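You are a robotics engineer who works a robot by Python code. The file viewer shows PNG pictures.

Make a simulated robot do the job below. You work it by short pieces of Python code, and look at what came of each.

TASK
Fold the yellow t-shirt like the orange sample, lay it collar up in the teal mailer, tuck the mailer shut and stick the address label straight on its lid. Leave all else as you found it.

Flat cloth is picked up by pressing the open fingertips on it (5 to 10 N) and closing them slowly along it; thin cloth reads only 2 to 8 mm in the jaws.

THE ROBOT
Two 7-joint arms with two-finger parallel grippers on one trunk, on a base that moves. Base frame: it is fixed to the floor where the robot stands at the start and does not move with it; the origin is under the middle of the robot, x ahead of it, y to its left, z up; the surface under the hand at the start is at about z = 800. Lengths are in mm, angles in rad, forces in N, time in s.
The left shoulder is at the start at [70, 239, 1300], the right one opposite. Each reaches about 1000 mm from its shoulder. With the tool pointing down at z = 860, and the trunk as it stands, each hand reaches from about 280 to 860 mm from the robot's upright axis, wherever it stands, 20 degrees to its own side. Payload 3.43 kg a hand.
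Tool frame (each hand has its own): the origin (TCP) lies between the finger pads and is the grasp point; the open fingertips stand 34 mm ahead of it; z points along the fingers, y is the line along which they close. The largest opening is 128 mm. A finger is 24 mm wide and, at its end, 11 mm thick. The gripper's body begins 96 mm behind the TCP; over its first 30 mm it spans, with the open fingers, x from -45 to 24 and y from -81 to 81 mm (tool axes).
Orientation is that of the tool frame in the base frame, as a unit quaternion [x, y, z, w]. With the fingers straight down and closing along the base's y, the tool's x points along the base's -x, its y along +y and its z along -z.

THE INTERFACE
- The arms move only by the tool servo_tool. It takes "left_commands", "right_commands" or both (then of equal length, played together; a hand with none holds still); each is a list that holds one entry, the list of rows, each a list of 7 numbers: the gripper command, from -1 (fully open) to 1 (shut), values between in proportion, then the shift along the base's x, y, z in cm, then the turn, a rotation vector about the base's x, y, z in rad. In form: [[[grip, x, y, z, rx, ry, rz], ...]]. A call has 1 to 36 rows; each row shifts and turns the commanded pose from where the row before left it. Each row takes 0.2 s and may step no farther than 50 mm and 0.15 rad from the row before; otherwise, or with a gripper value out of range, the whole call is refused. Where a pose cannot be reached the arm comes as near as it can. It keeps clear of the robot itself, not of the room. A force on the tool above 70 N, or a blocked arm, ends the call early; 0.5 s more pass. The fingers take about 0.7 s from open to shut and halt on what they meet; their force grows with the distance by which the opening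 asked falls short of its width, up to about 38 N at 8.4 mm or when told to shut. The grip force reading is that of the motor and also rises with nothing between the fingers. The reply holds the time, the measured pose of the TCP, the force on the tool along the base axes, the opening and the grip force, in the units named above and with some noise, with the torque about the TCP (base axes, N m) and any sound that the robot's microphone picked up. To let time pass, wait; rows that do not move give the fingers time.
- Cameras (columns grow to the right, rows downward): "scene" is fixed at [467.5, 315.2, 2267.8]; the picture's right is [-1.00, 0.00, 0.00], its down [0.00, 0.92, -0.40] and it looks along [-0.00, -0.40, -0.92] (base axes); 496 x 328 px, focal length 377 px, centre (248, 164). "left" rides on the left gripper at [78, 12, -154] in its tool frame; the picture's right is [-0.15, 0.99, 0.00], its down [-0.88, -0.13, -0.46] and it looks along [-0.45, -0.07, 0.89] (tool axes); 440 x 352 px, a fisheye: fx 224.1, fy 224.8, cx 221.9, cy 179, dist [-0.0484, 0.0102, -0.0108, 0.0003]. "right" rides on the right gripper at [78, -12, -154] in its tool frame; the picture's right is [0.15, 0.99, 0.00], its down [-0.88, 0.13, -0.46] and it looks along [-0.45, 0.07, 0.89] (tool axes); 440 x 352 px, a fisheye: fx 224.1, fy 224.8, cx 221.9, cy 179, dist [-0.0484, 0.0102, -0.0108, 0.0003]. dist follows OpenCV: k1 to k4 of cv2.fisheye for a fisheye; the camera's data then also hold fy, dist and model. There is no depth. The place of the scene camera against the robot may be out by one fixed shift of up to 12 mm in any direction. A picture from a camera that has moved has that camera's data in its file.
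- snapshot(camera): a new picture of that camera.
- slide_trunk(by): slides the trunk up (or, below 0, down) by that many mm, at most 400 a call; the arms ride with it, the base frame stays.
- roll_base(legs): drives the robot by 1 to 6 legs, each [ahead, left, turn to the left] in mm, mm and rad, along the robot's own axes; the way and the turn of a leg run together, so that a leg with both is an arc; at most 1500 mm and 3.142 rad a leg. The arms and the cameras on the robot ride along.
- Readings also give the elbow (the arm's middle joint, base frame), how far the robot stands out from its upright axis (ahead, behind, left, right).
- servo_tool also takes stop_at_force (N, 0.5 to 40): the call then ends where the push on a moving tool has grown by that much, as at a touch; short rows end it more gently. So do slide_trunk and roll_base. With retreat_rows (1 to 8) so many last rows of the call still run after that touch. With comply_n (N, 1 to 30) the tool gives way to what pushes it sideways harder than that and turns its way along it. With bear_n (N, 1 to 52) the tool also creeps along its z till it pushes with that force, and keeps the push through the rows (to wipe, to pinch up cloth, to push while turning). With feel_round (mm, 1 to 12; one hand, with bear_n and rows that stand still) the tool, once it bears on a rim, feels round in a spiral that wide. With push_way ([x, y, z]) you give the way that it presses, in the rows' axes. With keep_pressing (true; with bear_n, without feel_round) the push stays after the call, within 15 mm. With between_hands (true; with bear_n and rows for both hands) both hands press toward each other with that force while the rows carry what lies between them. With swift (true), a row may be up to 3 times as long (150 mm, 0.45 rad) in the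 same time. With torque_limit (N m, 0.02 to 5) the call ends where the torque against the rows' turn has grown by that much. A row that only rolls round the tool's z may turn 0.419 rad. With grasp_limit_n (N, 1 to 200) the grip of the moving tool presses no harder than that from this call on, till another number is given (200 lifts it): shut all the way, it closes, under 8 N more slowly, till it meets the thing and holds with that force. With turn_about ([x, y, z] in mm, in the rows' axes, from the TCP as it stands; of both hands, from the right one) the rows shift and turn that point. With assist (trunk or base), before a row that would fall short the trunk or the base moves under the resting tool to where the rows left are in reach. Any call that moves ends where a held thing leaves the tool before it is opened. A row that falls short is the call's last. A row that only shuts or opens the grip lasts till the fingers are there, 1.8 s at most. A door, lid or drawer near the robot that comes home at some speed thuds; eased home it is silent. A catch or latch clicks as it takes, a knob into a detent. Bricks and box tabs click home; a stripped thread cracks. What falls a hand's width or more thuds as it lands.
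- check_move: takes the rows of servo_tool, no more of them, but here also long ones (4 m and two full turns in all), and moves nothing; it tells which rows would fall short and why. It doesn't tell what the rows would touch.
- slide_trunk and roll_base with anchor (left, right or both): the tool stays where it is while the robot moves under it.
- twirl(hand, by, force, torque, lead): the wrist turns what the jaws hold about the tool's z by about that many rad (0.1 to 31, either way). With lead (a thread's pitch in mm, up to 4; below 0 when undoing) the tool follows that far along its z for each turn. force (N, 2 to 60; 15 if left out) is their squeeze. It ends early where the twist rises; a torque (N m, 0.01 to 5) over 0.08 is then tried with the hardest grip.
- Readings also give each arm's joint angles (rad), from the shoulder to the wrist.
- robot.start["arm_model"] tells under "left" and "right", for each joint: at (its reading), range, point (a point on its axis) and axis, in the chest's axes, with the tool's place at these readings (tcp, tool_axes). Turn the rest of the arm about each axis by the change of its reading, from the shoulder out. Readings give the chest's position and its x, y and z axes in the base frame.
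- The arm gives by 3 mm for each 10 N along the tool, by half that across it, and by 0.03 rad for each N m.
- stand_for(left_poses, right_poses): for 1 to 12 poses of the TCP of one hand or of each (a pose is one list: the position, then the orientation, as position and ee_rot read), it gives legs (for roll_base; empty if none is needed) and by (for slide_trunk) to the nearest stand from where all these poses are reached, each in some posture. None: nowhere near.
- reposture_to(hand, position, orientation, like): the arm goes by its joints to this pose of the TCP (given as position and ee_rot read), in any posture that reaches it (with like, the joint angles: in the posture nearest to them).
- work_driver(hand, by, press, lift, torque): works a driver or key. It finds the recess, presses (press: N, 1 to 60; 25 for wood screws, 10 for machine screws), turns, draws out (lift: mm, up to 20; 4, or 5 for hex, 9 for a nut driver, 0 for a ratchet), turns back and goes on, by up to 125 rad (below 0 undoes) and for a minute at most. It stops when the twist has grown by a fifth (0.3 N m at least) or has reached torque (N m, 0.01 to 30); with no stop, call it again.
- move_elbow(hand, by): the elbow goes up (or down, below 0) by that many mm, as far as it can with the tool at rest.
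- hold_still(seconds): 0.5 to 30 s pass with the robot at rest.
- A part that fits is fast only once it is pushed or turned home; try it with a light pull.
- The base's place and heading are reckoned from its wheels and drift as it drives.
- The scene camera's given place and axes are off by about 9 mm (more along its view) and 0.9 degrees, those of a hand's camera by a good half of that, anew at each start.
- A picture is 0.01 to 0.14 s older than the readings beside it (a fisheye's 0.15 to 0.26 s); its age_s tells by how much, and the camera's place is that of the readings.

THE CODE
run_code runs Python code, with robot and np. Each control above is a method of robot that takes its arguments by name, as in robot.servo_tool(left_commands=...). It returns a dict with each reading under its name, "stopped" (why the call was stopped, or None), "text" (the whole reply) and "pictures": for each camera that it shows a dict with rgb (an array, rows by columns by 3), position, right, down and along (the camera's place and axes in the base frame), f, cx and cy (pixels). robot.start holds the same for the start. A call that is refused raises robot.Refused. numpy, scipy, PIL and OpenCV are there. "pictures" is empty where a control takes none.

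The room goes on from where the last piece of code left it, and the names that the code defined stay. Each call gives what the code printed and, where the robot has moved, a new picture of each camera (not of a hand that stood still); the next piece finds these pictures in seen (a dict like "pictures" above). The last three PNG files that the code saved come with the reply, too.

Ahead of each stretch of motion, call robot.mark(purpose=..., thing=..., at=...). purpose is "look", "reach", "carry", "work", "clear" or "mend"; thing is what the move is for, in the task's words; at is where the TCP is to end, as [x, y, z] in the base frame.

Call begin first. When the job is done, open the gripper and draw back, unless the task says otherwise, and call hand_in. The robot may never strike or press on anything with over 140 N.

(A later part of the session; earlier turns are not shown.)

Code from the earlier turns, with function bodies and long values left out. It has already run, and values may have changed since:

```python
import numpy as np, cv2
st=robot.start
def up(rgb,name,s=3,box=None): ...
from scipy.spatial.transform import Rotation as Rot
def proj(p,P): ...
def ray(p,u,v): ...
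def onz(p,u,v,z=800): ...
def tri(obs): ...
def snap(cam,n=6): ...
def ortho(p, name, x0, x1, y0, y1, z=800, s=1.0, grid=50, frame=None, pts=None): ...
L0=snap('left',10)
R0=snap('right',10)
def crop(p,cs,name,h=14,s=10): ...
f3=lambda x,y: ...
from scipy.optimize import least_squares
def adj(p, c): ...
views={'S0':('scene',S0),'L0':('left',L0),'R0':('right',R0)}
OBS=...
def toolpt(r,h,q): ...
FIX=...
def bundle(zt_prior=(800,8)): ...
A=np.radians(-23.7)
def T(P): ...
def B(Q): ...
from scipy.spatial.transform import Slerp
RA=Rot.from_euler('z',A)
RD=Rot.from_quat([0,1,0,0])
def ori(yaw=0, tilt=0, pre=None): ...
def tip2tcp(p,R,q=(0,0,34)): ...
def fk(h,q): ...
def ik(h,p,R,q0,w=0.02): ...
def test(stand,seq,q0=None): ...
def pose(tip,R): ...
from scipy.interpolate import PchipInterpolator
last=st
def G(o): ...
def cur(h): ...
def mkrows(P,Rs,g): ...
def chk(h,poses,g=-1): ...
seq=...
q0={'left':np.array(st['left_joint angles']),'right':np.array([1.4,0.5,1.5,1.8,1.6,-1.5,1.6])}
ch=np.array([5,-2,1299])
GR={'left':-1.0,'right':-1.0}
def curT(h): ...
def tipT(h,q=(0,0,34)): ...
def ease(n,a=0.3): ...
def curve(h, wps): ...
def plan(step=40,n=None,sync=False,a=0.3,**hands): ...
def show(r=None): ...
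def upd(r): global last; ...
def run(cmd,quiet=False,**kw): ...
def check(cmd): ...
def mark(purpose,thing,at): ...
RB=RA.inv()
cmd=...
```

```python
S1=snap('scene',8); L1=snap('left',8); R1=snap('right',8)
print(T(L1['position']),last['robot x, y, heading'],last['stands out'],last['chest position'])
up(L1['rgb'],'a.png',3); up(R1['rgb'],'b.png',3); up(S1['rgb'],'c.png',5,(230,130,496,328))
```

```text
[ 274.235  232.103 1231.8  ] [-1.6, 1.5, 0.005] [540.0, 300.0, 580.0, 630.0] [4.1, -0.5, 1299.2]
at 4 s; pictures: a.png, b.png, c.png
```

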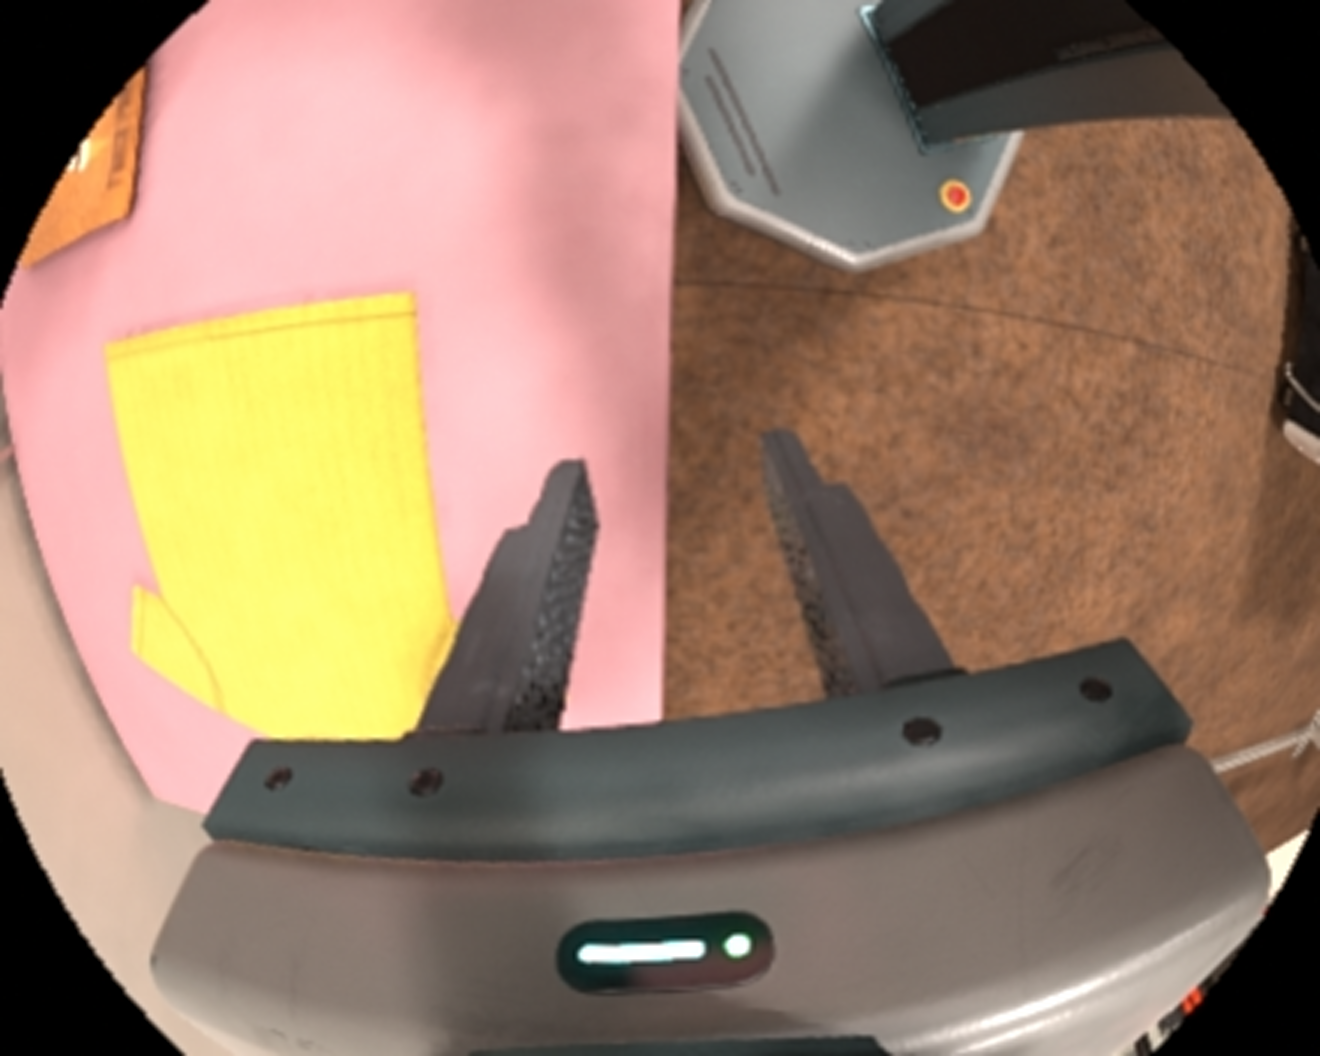

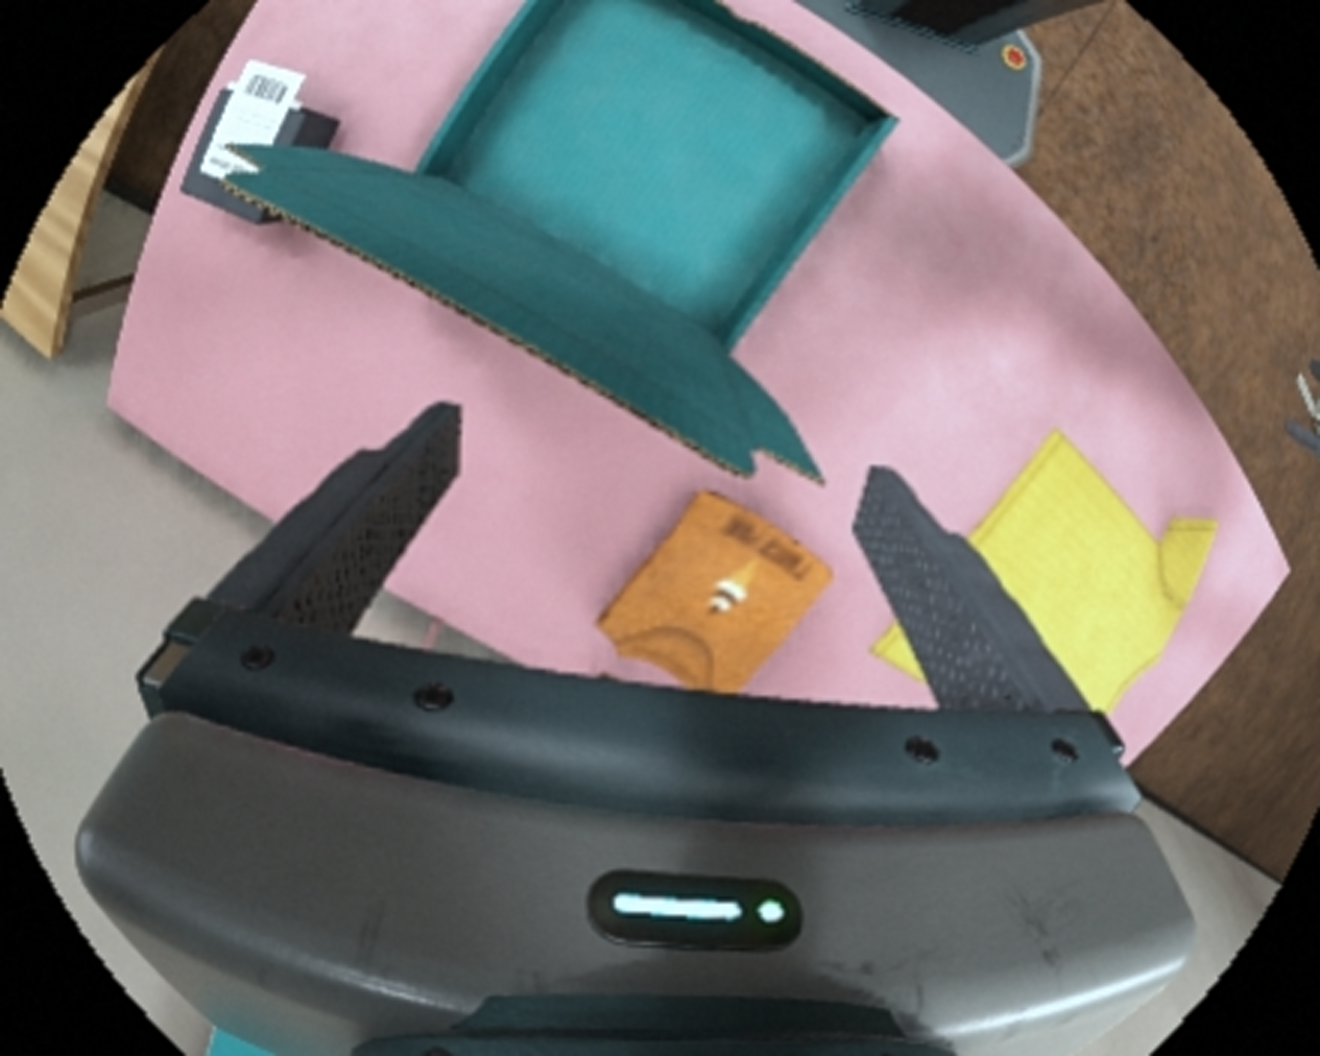

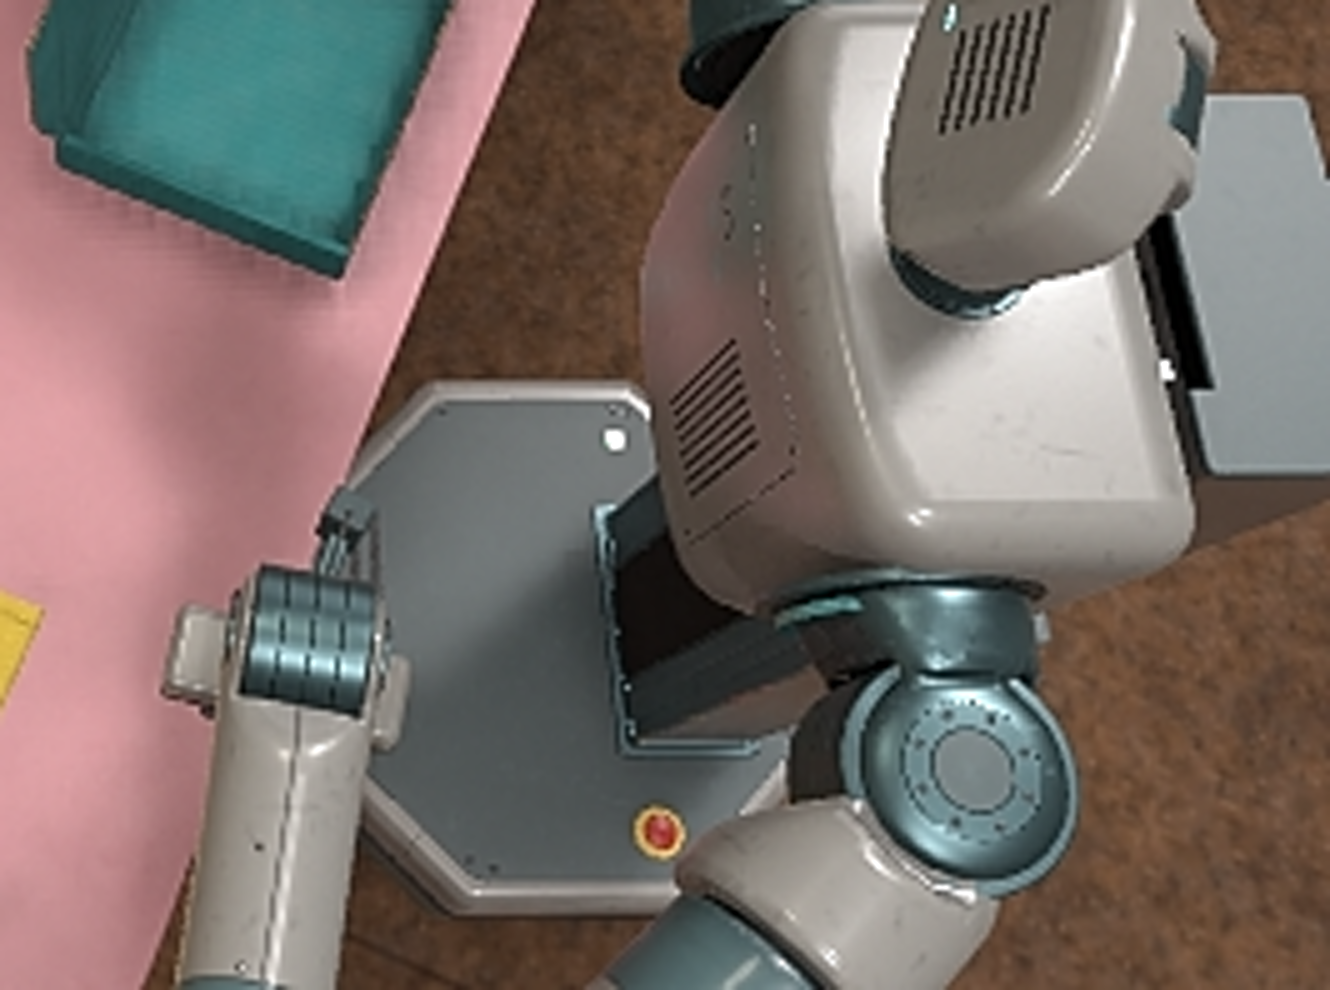

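```python
views.update({'S1':('scene',S1),'L1':('left',L1),'R1':('right',R1)})
cl=[f3(415,293),f3(105,346),f3(137,583),f3(131,650),f3(160,606),f3(955,195),f3(130,218),f3(152,800),f3(583,460),f3(761,432)]
crop(L1,cl,'a.png')
cr=[f3(1057,427),f3(869,651),f3(1160,545),f3(1170,519),f3(1218,521),f3(1291,570),f3(107,404),f3(899,118),f3(702,490),f3(833,573),f3(597,622),f3(1014,55),f3(825,486),f3(754,450),f3(750,476),f3(222,145),f3(260,168),f3(225,182),f3(733,355),f3(415,172),f3(250,60),f3(306,74),f3(181,190),f3(339,122),f3(858,121)]
crop(R1,cr,'b.png',h=12)
up(S1['rgb'],'c.png',6,(90,130,270,328))
```

```text
at 4 s; pictures: a.png, b.png, c.png
```

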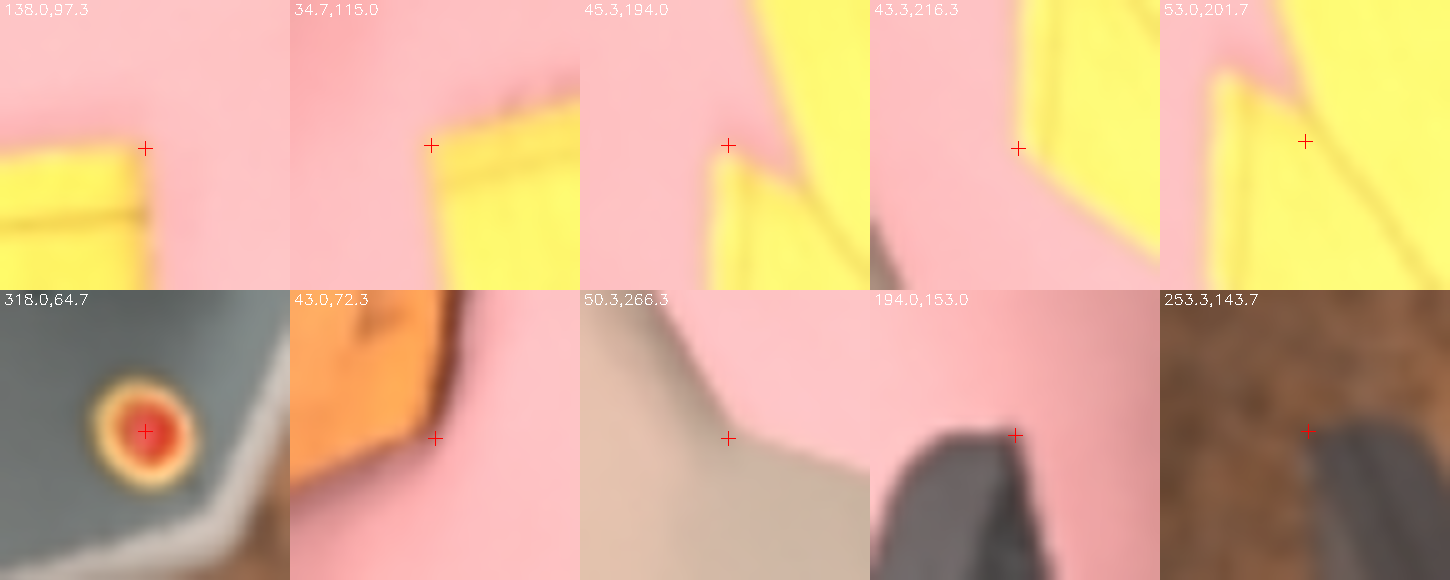

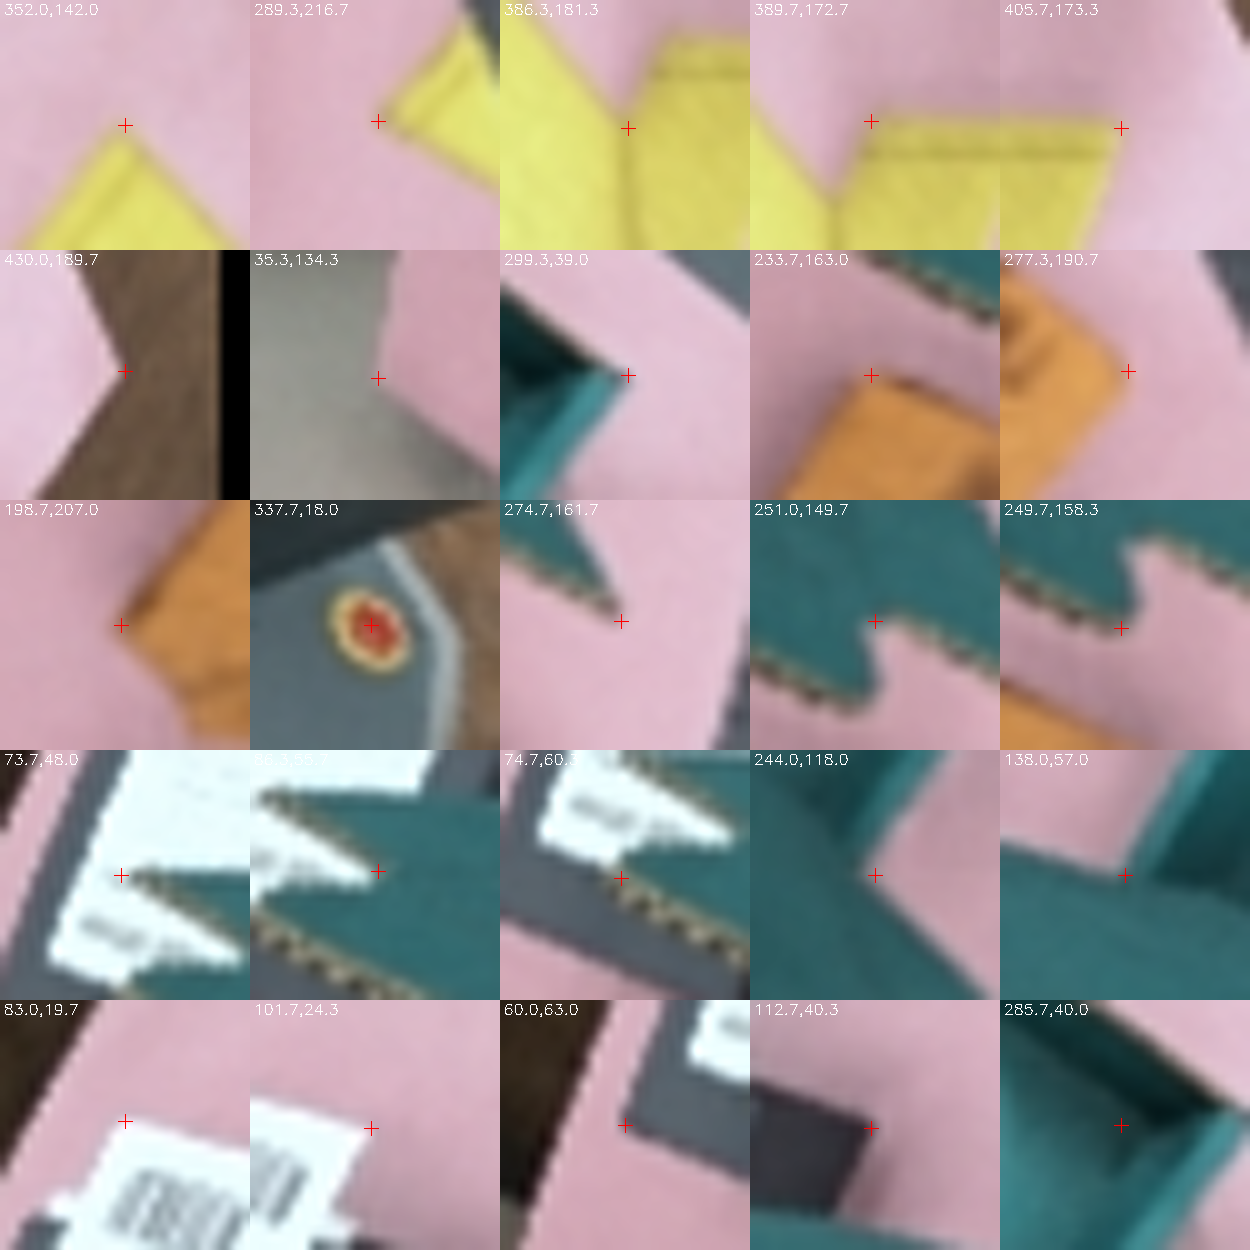

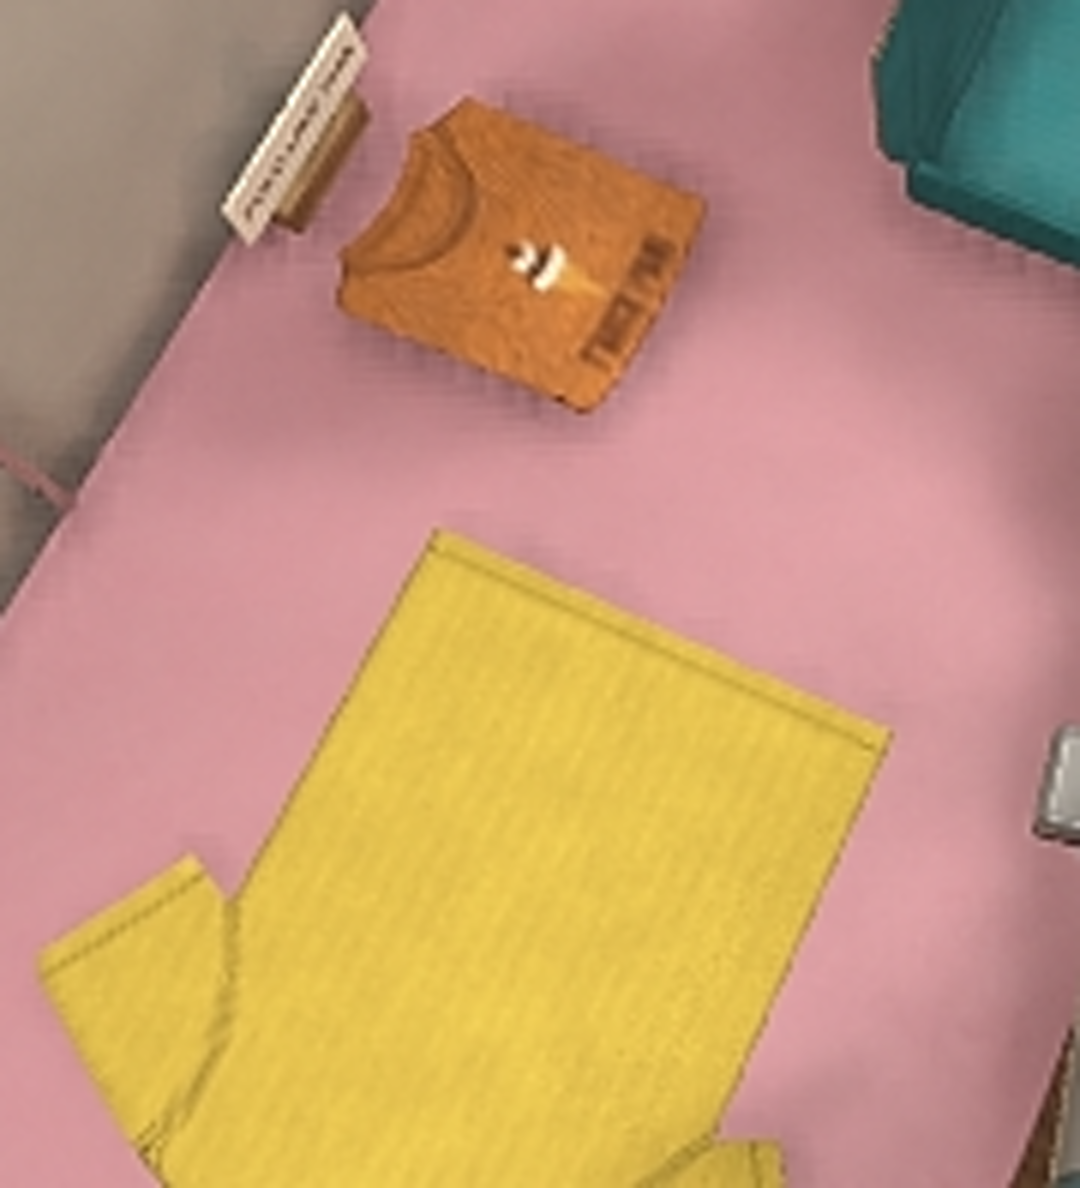

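```python
def add(n,t,**o):
    if n not in OBS: OBS[n]=(t,{})
    OBS[n][1].update(o)
add('hemN',1,L1=(138,96.3),R1=(352,141.8)); add('hemF',1,L1=(34.3,114.2),R1=(289.4,216.7))
add('slvF1',1,L1=(44,193.5)); add('pitF',1,L1=(53.2,198.5)); add('slvF2',1,S0=(95.6,289.4),L1=(43,216.5))
add('pitN',1,R1=(386,181.3),S1=(208.8,319)); add('slvN1',1,R1=(390,172.2),S1=(219.4,320.2)); add('slvN2',1,L0=(384,66.3),R1=(405.8,172.4))
add('tabFR',1,R1=(35.1,134.3)); add('boxFLt',0,R1=(299.4,39)); add('sampBR',0,R1=(233.3,162.8)); add('sampBL',0,S1=(188,199),R1=(277.6,190.8),L1=(42.8,72.2))
add('sampTR',0,S1=(167.8,145.6),R1=(198.2,207)); add('estop',0,S1=(361.5,295.9),L1=(318.3,65),R1=(337.7,18.3))
add('wingL',0,S0=(234.8,140),R0=(401.8,201),R1=(274.7,161.3)); add('wingR',0,S0=(276,59.2),R0=(131.5,-0.5),R1=(73.7,48))
add('notchR',0,S0=(272.3,64.6),R0=(166,7.5),R1=(86.3,55.7)); add('notchL',0,R0=(398.5,194.6),R1=(249.8,149.7))
add('flapL',0,R0=(421,212.8),R1=(250,158.2)); add('flapR',0,S0=(270.6,59.5),R1=(72.8,59.5))
add('labNR',0,S0=(297.2,60.7),R1=(82.7,19.3)); add('labNL',0,S0=(291.4,73.7),R1=(101.5,24))
add('dispFRt',0,R1=(60,63)); add('dispNLb',1,R1=(112.7,40.1))
FIX=[f for f in FIX]
CAL,ZT,PT,s=bundle()
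print(CAL,ZT,s.cost)
for n in PT: print(n,T(PT[n]).round(1),[ (k,(proj(adj(views[k][1],CAL[views[k][0]]),PT[n])-OBS[n][1][k]).round(1)) for k in OBS[n][1]])
l1=adj(L1,CAL['left']); zb=PT['estop'][2]-15
print([onz(l1,*f3(*q),zb).round(0) for q in [(712,208),(858,268),(983,233),(678,75)]])
s1=adj(S1,CAL['scene']); r1=adj(R1,CAL['right'])
ortho(s1,'a.png',650,1000,-100,250,z=808,s=3,frame=((0,0),A),grid=20)
```

```text
{'scene': array([-7.797,  7.77 ,  9.664, -0.014, -0.005, -0.001]), 'left': array([-2.082,  2.928, -1.424,  0.   , -0.002, -0.003]), 'right': array([-0.095,  4.873, -0.014, -0.007,  0.004, -0.011])} 798.3744774112215 36.912443446056585
hemN [445.3 272.7 799.9] [('S0', array([0.3, 0.2])), ('L0', array([ 0.3, -0.2])), ('R0', array([-0. , -0.1])), ('L1', array([-0.6, -0.1])), ('R1', array([-0.7,  0. ]))]
hemF [776.1 272.9 799.8] [('S0', array([ 0.3, -0.2])), ('L0', array([0.4, 0.1])), ('L1', array([-0.5, -0. ])), ('R1', array([-0.1, -0.3]))]
pitF [777.1 534.3 799.8] [('S0', array([ 0.5, -0.3])), ('L0', array([-0.1,  0.4])), ('L1', array([0.3, 0.6]))]
slvF1 [816.5 517.1 799.9] [('S0', array([-0.3, -0.4])), ('L0', array([ 0.1, -0.2])), ('L1', array([0.1, 0. ]))]
pitN [445.7 535.2 800. ] [('L0', array([-0.2, -0.3])), ('R0', array([0.1, 0.2])), ('R1', array([-0.2, -0.1])), ('S1', array([-0.5,  0.4]))]
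slvN1 [407.1 520.5 799.9] [('L0', array([0.2, 0.8])), ('R0', array([ 0.1, -0.1])), ('R1', array([-0. , -0.4])), ('S1', array([ 0.4, -0.2]))]
tabFR [1004.6 -696.6  798.4] [('S0', array([-0.6,  0.3])), ('R0', array([-0.1, -0.7])), ('R1', array([-0.1,  0.3]))]
boxBLb [588.8 -69.3 798.3] [('S0', array([0.1, 0.4])), ('L0', array([-0.2,  0.1]))]
boxBLt [590.7 -69.  853.3] [('S0', array([-0.5, -0.2])), ('L0', array([ 0. , -0.2]))]
boxFLt [334.  -68.5 859.6] [('S0', array([-0.3,  0.4])), ('R0', array([ 0.3, -0. ])), ('R1', array([-0.4, -0.2]))]
dispFRt [ 692.3 -618.3  857.2] [('S0', array([0.1, 0.1])), ('R0', array([0.1, 0.1])), ('R1', array([-0.3, -0.1]))]
dispFLt [ 685.4 -496.6  861.6] [('S0', array([0.3, 0. ])), ('R0', array([-0. ,  0.1]))]
dispFLb [ 683.2 -494.1  798.4] [('S0', array([0.1, 0. ])), ('R0', array([-0. ,  0.1]))]
dispNLb [ 578.1 -498.9  798.4] [('S0', array([-0.2,  0.1])), ('R0', array([-0.1, -0.1])), ('R1', array([ 0. , -0.1]))]
sampBR [715.1  -5.9 810.3] [('S0', array([0.1, 0.2])), ('L0', array([-0., -0.])), ('R1', array([-0.1,  0.1]))]
slvF2 [871.7 610.4 799.9] [('S0', array([-0.1, -0.3])), ('L1', array([0.5, 0. ]))]
slvN2 [349.  613.1 799.9] [('L0', array([-0. , -0.1])), ('R1', array([0. , 0.1]))]
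sampBL [718.5 167.1 804.1] [('S1', array([-0.4,  0.2])), ('R1', array([0.2, 0. ])), ('L1', array([-0. , -0.4]))]
sampTR [906.2 -12.1 802.4] [('S1', array([0., 0.])), ('R1', array([-0.,  0.]))]
estop [-157.2  147.6  262.1] [('S1', array([ 0.1, -0.1])), ('L1', array([-0.1,  0. ])), ('R1', array([-0. ,  0.1]))]
wingL [ 587.4  -29.  1080.5] [('S0', array([0.2, 0.4])), ('R0', array([0.1, 0.2])), ('R1', array([-0.2, -0.2]))]
wingR [ 587.7 -408.3 1078.8] [('S0', array([ 0., -0.])), ('R0', array([-0.2, -0.3])), ('R1', array([2.7, 1. ]))]
notchR [ 586.8 -364.8 1099.5] [('S0', array([-0.1, -0.2])), ('R0', array([-0.1, -0.2])), ('R1', array([0.7, 0.5]))]
notchL [ 588.8  -79.8 1104. ] [('R0', array([ 0.1, -0.2])), ('R1', array([-0.1,  0.3]))]
flapL [ 586.2  -87.9 1150.4] [('R0', array([-0. ,  0.1])), ('R1', array([ 0. , -0.1]))]
flapR [ 656.7 -544.1  890.2] [('S0', array([-0.2, -0.9])), ('R1', array([ 0.4, -0.1]))]
labNR [ 548.1 -602.4  863. ] [('S0', array([ 0., -0.])), ('R1', array([0., 0.]))]
labNL [ 542.5 -511.2  884.1] [('S0', array([ 0.1, -0.1])), ('R1', array([0.1, 0.1]))]
[array([277., 107., 247.]), array([105., 264., 247.]), array([-118.,  268.,  247.]), array([ 243., -104.,  247.])]
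at 4 s; pictures: a.png
```

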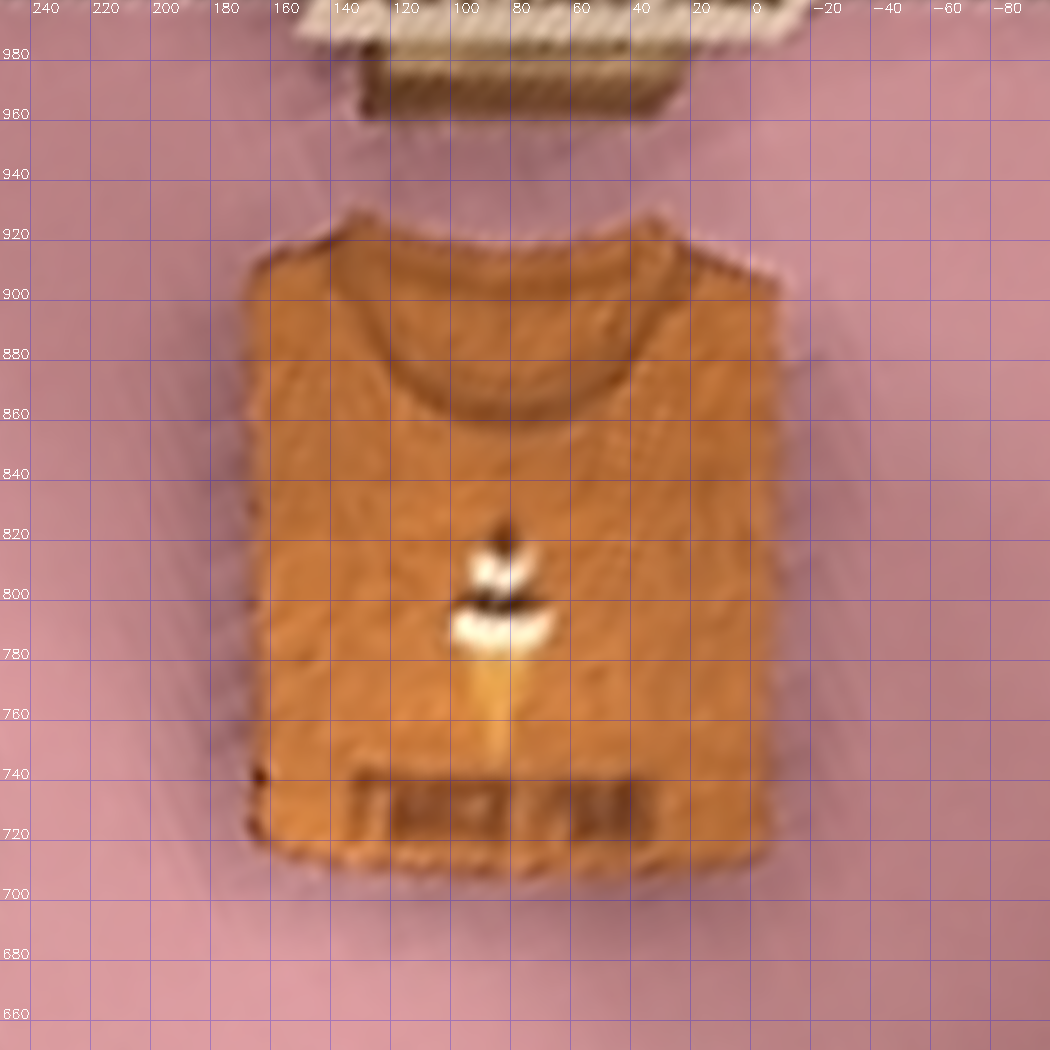

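```python
def leg(u0,v0,dh=0):
    x,y,h=last['robot x, y, heading']; tg=B([u0,v0,0])[:2]-[x,y]; th=A+dh-h
    c,s=np.cos(h),np.sin(h); D=np.array([c*tg[0]+s*tg[1],-s*tg[0]+c*tg[1]])
    if abs(th)>1e-3:
        V=np.array([[np.sin(th),-(1-np.cos(th))],[1-np.cos(th),np.sin(th)]])/th; D=np.linalg.solve(V,D)
    return [float(D[0]),float(D[1]),float(th)]
def where():
    x,y,h=last['robot x, y, heading']; print('base',T([x,y,0]).round(1),'dh',round(h-A,4),'chest',T(last['chest position']).round(0))
lg=leg(15,440); print(lg)
mark('reach','yellow t-shirt',[390,607,1080])
upd(robot.roll_base(legs=[lg])); show(); where()
```

```text
[108.76655338621497, 429.2625023353552, -0.41864303272265607]
t 7.7 stopped: None
  left tcp [ 388.2  608.2 1080. ] tip [ 388.   608.3 1046. ] z [-0.  0. -1.] open 52.1 gf 0.1 F [ 0.3 -0.2 -0.2] q [ 1.55  0.76 -1.47  2.52 -1.52  1.63 -0.06]
  right tcp [ 492.3   78.5 1240.9] tip [ 492.2   78.5 1206.9] z [-0.  0. -1.] open 128.1 gf 0.0 F [-0.5 -0.2 -0.2] q [-0.38  2.33  0.46  2.05  2.19 -1.24  0.7 ]
base [ 11.2 430.2   0. ] dh -0.0054 chest [  17.  434. 1299.]
at 8 s; pictures: scene, right, left
```

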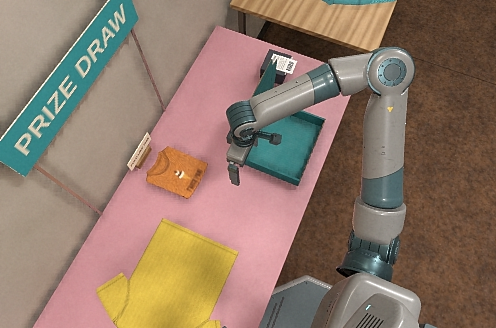

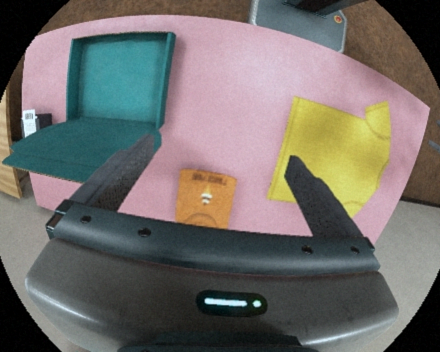

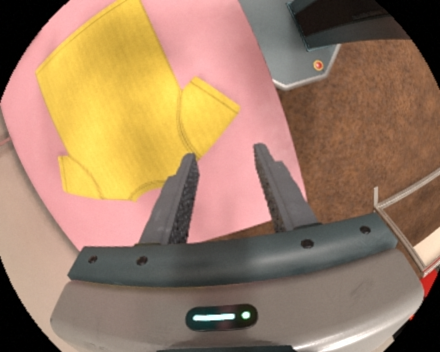

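```python
A0=A; OFF=np.zeros(3)
def Tg(P,a,off):
    P=np.asarray(P,float); c,s=np.cos(a),np.sin(a)
    return np.stack([c*P[...,0]+s*P[...,1],-s*P[...,0]+c*P[...,1],P[...,2]],-1)+off
def tcam(p,a,off):
    q=dict(p); q['position']=Tg(p['position'],a,off)
    for k in('right','down','along'): q[k]=Tg(p[k],a,0)
    return q
L2=snap('left',8); R2=snap('right',8)
l2=tcam(adj(L2,CAL['left']),A0,0); r2=tcam(adj(R2,CAL['right']),A0,0)
PTT={n:T(PT[n]) for n in PT}
nl=['hemF','pitF','slvF1','slvF2','pitN','slvN1','slvN2']
nr=['hemN','hemF','pitN','slvN1','slvN2','boxFLt','sampBL','sampBR','labNR','labNL']
crop(L2,[proj(l2,PTT[n]) for n in nl],'a.png'); crop(R2,[proj(r2,PTT[n]) for n in nr],'b.png')
up(R2['rgb'],'c.png',6,(0,10,200,200))
print(curT('left')[1].as_matrix())
```

```text
[[-0.25  -0.968 -0.004]
 [-0.968  0.25   0.001]
 [ 0.     0.004 -1.   ]]
at 8 s; pictures: a.png, b.png, c.png
```

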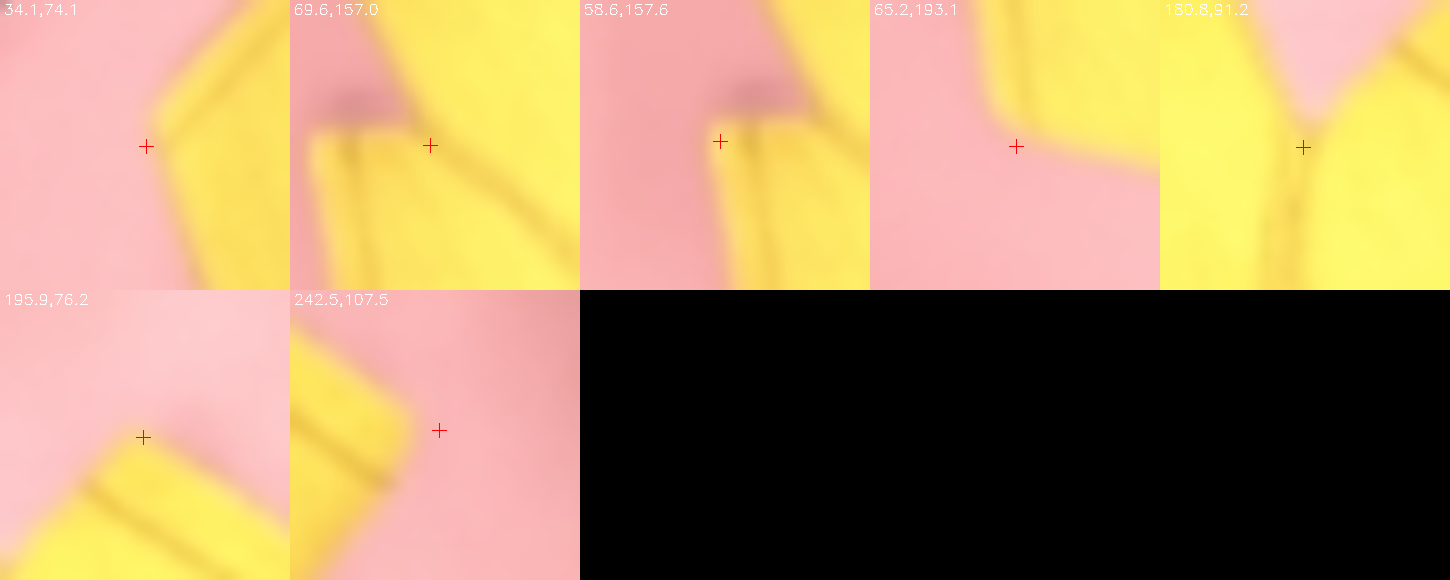

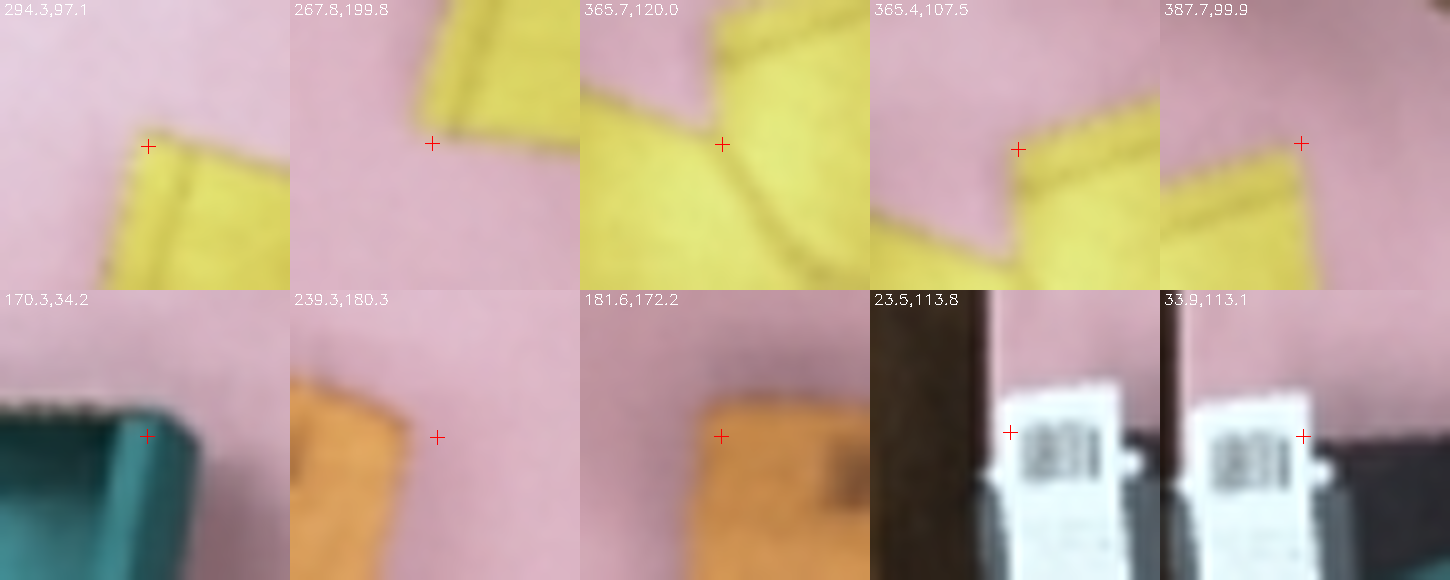

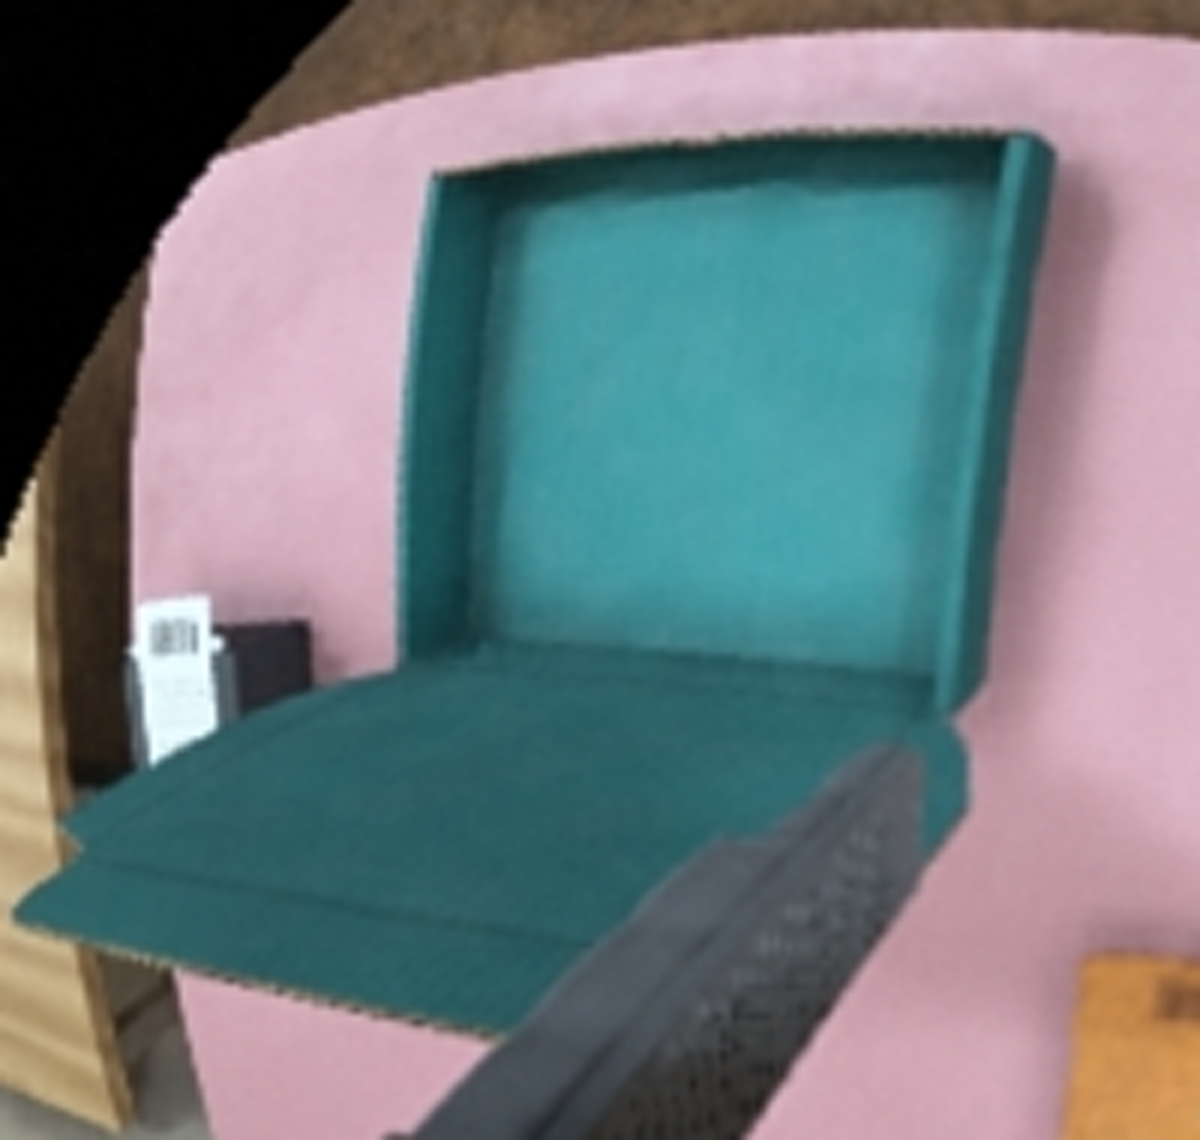

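```python
views={k:(c,p,0) for k,(c,p) in views.items()}
views.update({'L2':('left',L2,1),'R2':('right',R2,1)})
add('hemF',1,L2=(34.4,71.2),R2=(265.8,198.6)); add('pitF',1,L2=(68.2,155.3)); add('slvF1',1,L2=(57.2,155.4)); add('slvF2',1,L2=(62.8,191))
add('pitN',1,L2=(181.5,89.3),R2=(365.1,119.2)); add('slvN1',1,L2=(195,74.8),R2=(364.7,106.7)); add('slvN2',1,L2=(240.8,105.8),R2=(387,99.7))
add('hemN',1,R2=(293.8,95)); add('boxFLt',0,R2=(171.6,31.7)); add('sampBL',0,R2=(236.8,178.8)); add('sampBR',0,R2=(179.8,168.7))
add('labNR',0,R2=(22.3,110.2)); add('labNL',0,R2=(34.3,108.7))
f6=lambda x,y,o=(0,0),s=6:(o[0]+(x+.5)/s-.5,o[1]+(y+.5)/s-.5)
add('boxFRt',0,S0=(325.3,119.2),R2=f6(431,174,(0,10))); add('flapR',0,R2=f6(12,915,(0,10))); add('wingR',0,R2=f6(58,824,(0,10))); add('notchR',0,R2=f6(82,852,(0,10)))
add('boxFLb',1,S0=(297.7,185.2),R2=f6(1057,152,(0,10))); add('boxBLb',1,R2=f6(986,680,(0,10))); add('dispNLb',1,R2=f6(309,619,(0,10)))
del OBS['wingR'][1]['R1']
FIXT=[('left',[12,-64,34],(155.5,158.6)),('left',[-12,-64,34],(161.2,179.7)),('left',[12,64,34],(293.4,139.3)),('left',[-12,64,34],(294,160.5)),
('right',[12,-64,34],(153,134.2)),('right',[12,64,34],(290,154.8)),('right',[-12,-64,34],(153,155.5)),('right',[-12,64,34],(283.8,175))]
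ST={0:np.zeros(3),1:np.zeros(3)}; STC={0:np.zeros(3),1:T([*last['robot x, y, heading'][:2],0])}
def stand_tf(i,c):
    a=A0-c[2]; pb=Tg(STC[i],-A0,0); off=STC[i]+[c[0],c[1],0]-Tg(pb,a,0); return a,off
def bundle2(zt_prior=(799,4),verbose=True):
    global CAL,ZT,PTT,ST
    names=list(OBS); cams=['scene','left','right']; ns=len(ST)
    def mk(C,S): return {k:tcam(adj(p,C[c]),*stand_tf(0 if c=='scene' else i,S[0 if c=='scene' else i])) for k,(c,p,i) in views.items()}
    V=mk(CAL,ST); X0=[]
    for n in names:
        t,o=OBS[n]
        if t: k=list(o)[-1]; X0.append(onz(V[k],*o[k]))
        else: X0.append(tri([(V[k],*o[k]) for k in o])[0])
    x0=np.concatenate([*[CAL[c] for c in cams],[ZT],[0,0],*[ST[i] for i in range(1,ns)],np.ravel(X0)])
    def un(x):
        C={c:x[6*i:6*i+6] for i,c in enumerate(cams)}; S={0:np.zeros(3),**{i:x[18+3*i:21+3*i] for i in range(1,ns)}}
        return C,x[18],x[19:21],S,x[18+3*ns:].reshape(-1,3)
    def f(x):
        C,zt,fg,S,X=un(x); V=mk(C,S)
        r=[C['scene'][:3]/9,C['scene'][3:]/0.011,C['left'][:3]/3,C['left'][3:]/0.006,C['right'][:3]/3,C['right'][3:]/0.006,[(zt-zt_prior[0])/zt_prior[1]],fg/1.5]
        for i in range(1,ns): r.append(S[i]/[20,20,0.03])
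        for n,P in zip(names,X):
            t,o=OBS[n]
            if t: r.append([(P[2]-zt-(1.0 if n[:3] in('hem','pit','slv') else 0))/0.7])
            for k in o: r.append((proj(V[k],P)-o[k])/0.5)
        for h,q,uv in FIXT:
            q=np.array(q,float); q[0]+=np.sign(q[0])*fg[0]; q[2]+=fg[1]
            r.append((proj(adj(L0 if h=='left' else R0,C[h]),toolpt(st,h,q))-uv)/0.8)
        return np.concatenate(r)
    s=least_squares(f,x0,loss='soft_l1',x_scale='jac',max_nfev=40)
    CAL,ZT,fg,ST,X=un(s.x); PTT=dict(zip(names,X)); V=mk(CAL,ST)
    print(CAL,ZT,fg,ST,s.cost)
    if verbose:
        for n in PTT: print(n,PTT[n].round(1),'maxres',max(np.abs(proj(V[k],PTT[n])-OBS[n][1][k]).max() for k in OBS[n][1]).round(1))
    return V
V=bundle2()
def use_stand(i):
    global A,OFF,RA
    A,OFF=stand_tf(i,ST[i]); RA=Rot.from_euler('z',A)
def T(P): return Tg(P,A,OFF)
def B(Q): return Tg(np.asarray(Q,float)-OFF,-A,0)
def cam(name,n=6):
    p=snap(name,n); q=tcam(adj(p,CAL[name]),A0,0) if name=='scene' else tcam(adj(p,CAL[name]),A,OFF); q['raw']=p; return q
def show(r=None):
    r=r or last
    print('t',r['time'],'stopped:',r['stopped'])
    for h in('left','right'):
        if h+'_position' in r:
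            p,R=curT(h); print(' ',h,'tcp',p.round(1),'tip',tipT(h).round(1),'z',R.apply([0,0,1]).round(2),'y',R.apply([0,1,0]).round(2),'open',r[h+'_opening'],'gf',r[h+'_finger_force'],'F',Tg(r[h+'_force'],A,0).round(1),'q',np.round(r[h+'_joint angles'],2))
    ex=[l for l in r['text'].split('\n') if not any(l.startswith(k) for k in('time','left_','right_','trunk','stands','chest','robot x','left joints','right joints'))]
    if ex: print('  ',ex)
def check(cmd):
    t=robot.check_move(**{k:[v[0][:36]] for k,v in cmd.items()})['text']; print(len(list(cmd.values())[0][0]),'rows:',t); return 'short' not in t
use_stand(1); show()
```

```text
{'scene': array([-7.164,  5.334,  8.243, -0.015, -0.006, -0.   ]), 'left': array([-1.801,  3.02 , -0.492,  0.   , -0.003, -0.001]), 'right': array([ 0.299,  5.516,  0.139, -0.007,  0.002, -0.011])} 797.7971599715515 [-1.215  0.248] {0: array([0., 0., 0.]), 1: array([ 2.349, -1.864,  0.012])} 39.724883862622384
hemN [445.6 273.  798.8] maxres 0.6
hemF [777.  272.4 798.7] maxres 0.5
pitF [779.4 535.1 798.6] maxres 0.9
slvF1 [818.3 517.2 798.8] maxres 0.4
pitN [445.7 535.7 798.7] maxres 0.8
slvN1 [408.3 520.6 798.8] maxres 0.8
tabFR [1005.8 -698.2  797.8] maxres 0.7
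boxBLb [588.  -68.1 797.8] maxres 0.8
boxBLt [590.8 -70.  851.5] maxres 0.3
boxFLt [333.9 -67.1 856.6] maxres 1.0
dispFRt [ 692.5 -618.3  858.1] maxres 0.2
dispFLt [ 685.9 -497.1  861.1] maxres 0.3
dispFLb [ 683.7 -494.7  797.8] maxres 0.1
dispNLb [ 578.3 -499.6  797.8] maxres 0.2
sampBR [715.3  -6.3 809.1] maxres 0.6
slvF2 [874.8 610.2 798.9] maxres 0.6
slvN2 [350.9 612.  798.9] maxres 0.5
sampBL [720.  166.3 802.9] maxres 0.5
sampTR [907.3 -12.6 802. ] maxres 0.1
estop [-158.6  148.4  257.3] maxres 0.2
wingL [ 587.9  -29.1 1080.6] maxres 0.5
wingR [ 588.1 -407.4 1079.7] maxres 0.8
notchR [ 587.1 -364.4 1100. ] maxres 0.8
notchL [ 589.4  -79.7 1104. ] maxres 0.3
flapL [ 586.7  -87.7 1150.3] maxres 0.1
flapR [ 587.5 -351.9 1151.4] maxres 1.3
labNR [ 547.7 -595.8  872.2] maxres 0.2
labNL [ 544.1 -519.4  872.2] maxres 0.4
boxFRt [ 333.8 -376.6  852.4] maxres 0.7
boxFLb [334.5 -67.9 797.8] maxres 0.3
t 7.7 stopped: None
  left tcp [ 388.3  611.  1080. ] tip [ 388.1  611.  1046. ] z [-0.  0. -1.] y [-0.97  0.24  0.  ] open 52.1 gf 0.1 F [ 0.3 -0.2 -0.2] q [ 1.55  0.76 -1.47  2.52 -1.52  1.63 -0.06]
  right tcp [ 498.9   82.6 1240.9] tip [ 498.8   82.6 1206.9] z [-0.  0. -1.] y [-0.01  1.    0.  ] open 128.1 gf 0.0 F [-0.5 -0.2 -0.2] q [-0.38  2.33  0.46  2.05  2.19 -1.24  0.7 ]
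at 8 s; pictures: none, as the robot has not moved
```

```python
tgt=np.array([462,300,1010.])
q1,e1=ik('right',tgt-T(last['chest position']),RD,np.array([1.3,0.7,-1.35,2.2,1.5,-1.7,1.7]),0.3); print(q1,e1)
q=np.array(last['right_joint angles'])
for t in np.linspace(0,1,7):
    P,M,pts=fk('right',q*(1-t)+q1*t); print((P+T(last['chest position'])).round(0),(pts[3]+T(last['chest position'])).round(0))
mark('reach','yellow t-shirt',tgt)
upd(robot.reposture_to(hand='right',position=[float(x) for x in B(tgt)],orientation=[float(x) for x in (RA*ori()).as_quat()],like=[float(x) for x in q1])); show(); print(T(last['right_elbow']))
```

```text
[ 1.29   0.639 -1.407  2.254  1.396 -1.705  1.585] 0.001576626324004529
[ 491.   81. 1245.] [ 224. -106. 1573.]
[ 443.  -23. 1208.] [ 136. -183. 1497.]
[ 410.  -43. 1129.] [ 102. -226. 1383.]
[ 411.   12. 1050.] [ 133. -230. 1267.]
[ 431.  112. 1005.] [ 219. -196. 1186.]
[450. 218. 997.] [ 332. -128. 1165.]
[ 462.  300. 1010.] [ 435.  -35. 1207.]
t 13.3 stopped: None
  left tcp [ 388.5  611.9 1079.8] tip [ 388.5  611.8 1045.8] z [-0. -0. -1.] y [-0.97  0.24  0.  ] open 52.1 gf 0.0 F [ 0.2  0.3 -0.1] q [ 1.55  0.76 -1.47  2.52 -1.51  1.63 -0.06]
  right tcp [ 461.8  300.5 1010.1] tip [461.7 300.6 976.1] z [-0.  0. -1.] y [-0.  1.  0.] open 128.1 gf 0.0 F [ 0.   0.  -0.2] q [ 1.28  0.64 -1.38  2.28  1.4  -1.72  1.6 ]
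[ 437.416  -34.273 1201.   ]
at 13 s; pictures: scene, right
```

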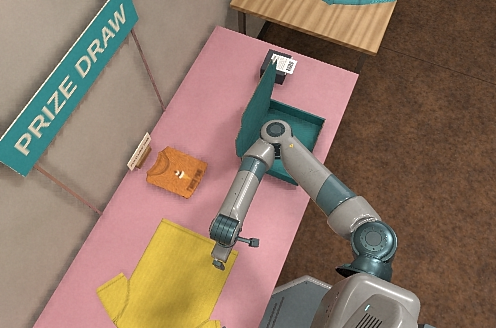

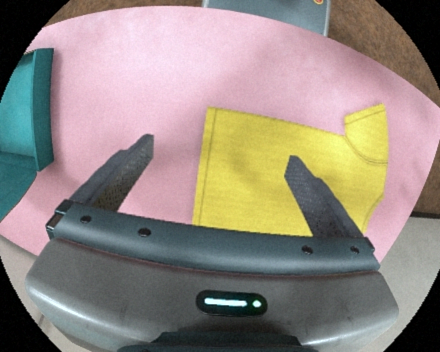

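```python
R3=cam('right'); print(onz(R3,207.5,106.3,799))
cmd=plan(left=[([390,603,849],ori(90),46)],right=[([450,306,849],ori(0),42)])
if check(cmd):
    mark('reach','yellow t-shirt',[390,603,833]); run(cmd)
    l=cam('left'); r=cam('right')
    ortho(l,'a.png',300,560,480,740,z=799,s=4,grid=20); ortho(r,'b.png',380,600,200,460,z=799,s=4,grid=20); print(T(last['right_elbow']))
```

```text
[447.704 274.774 799.   ]
8 rows: every row is in reach
t 16.3 stopped: None
  left tcp [389.6 602.1 848.9] tip [389.6 602.1 814.9] z [ 0.  0. -1.] y [-1. -0.  0.] open 44.1 gf 0.1 F [-0.  -0.2 -0.2] q [ 1.09  0.73 -1.74  2.31 -2.17  1.47  0.07]
  right tcp [450.3 305.2 849. ] tip [450.4 305.2 815. ] z [ 0.  0. -1.] y [-0.  1.  0.] open 42.2 gf 0.0 F [-0.2  0.   0.1] q [ 1.02  0.63 -1.56  2.14  1.03 -1.55  1.52]
[ 401.335  -29.78  1111.   ]
at 16 s; pictures: scene, right, left, a.png, b.png
```

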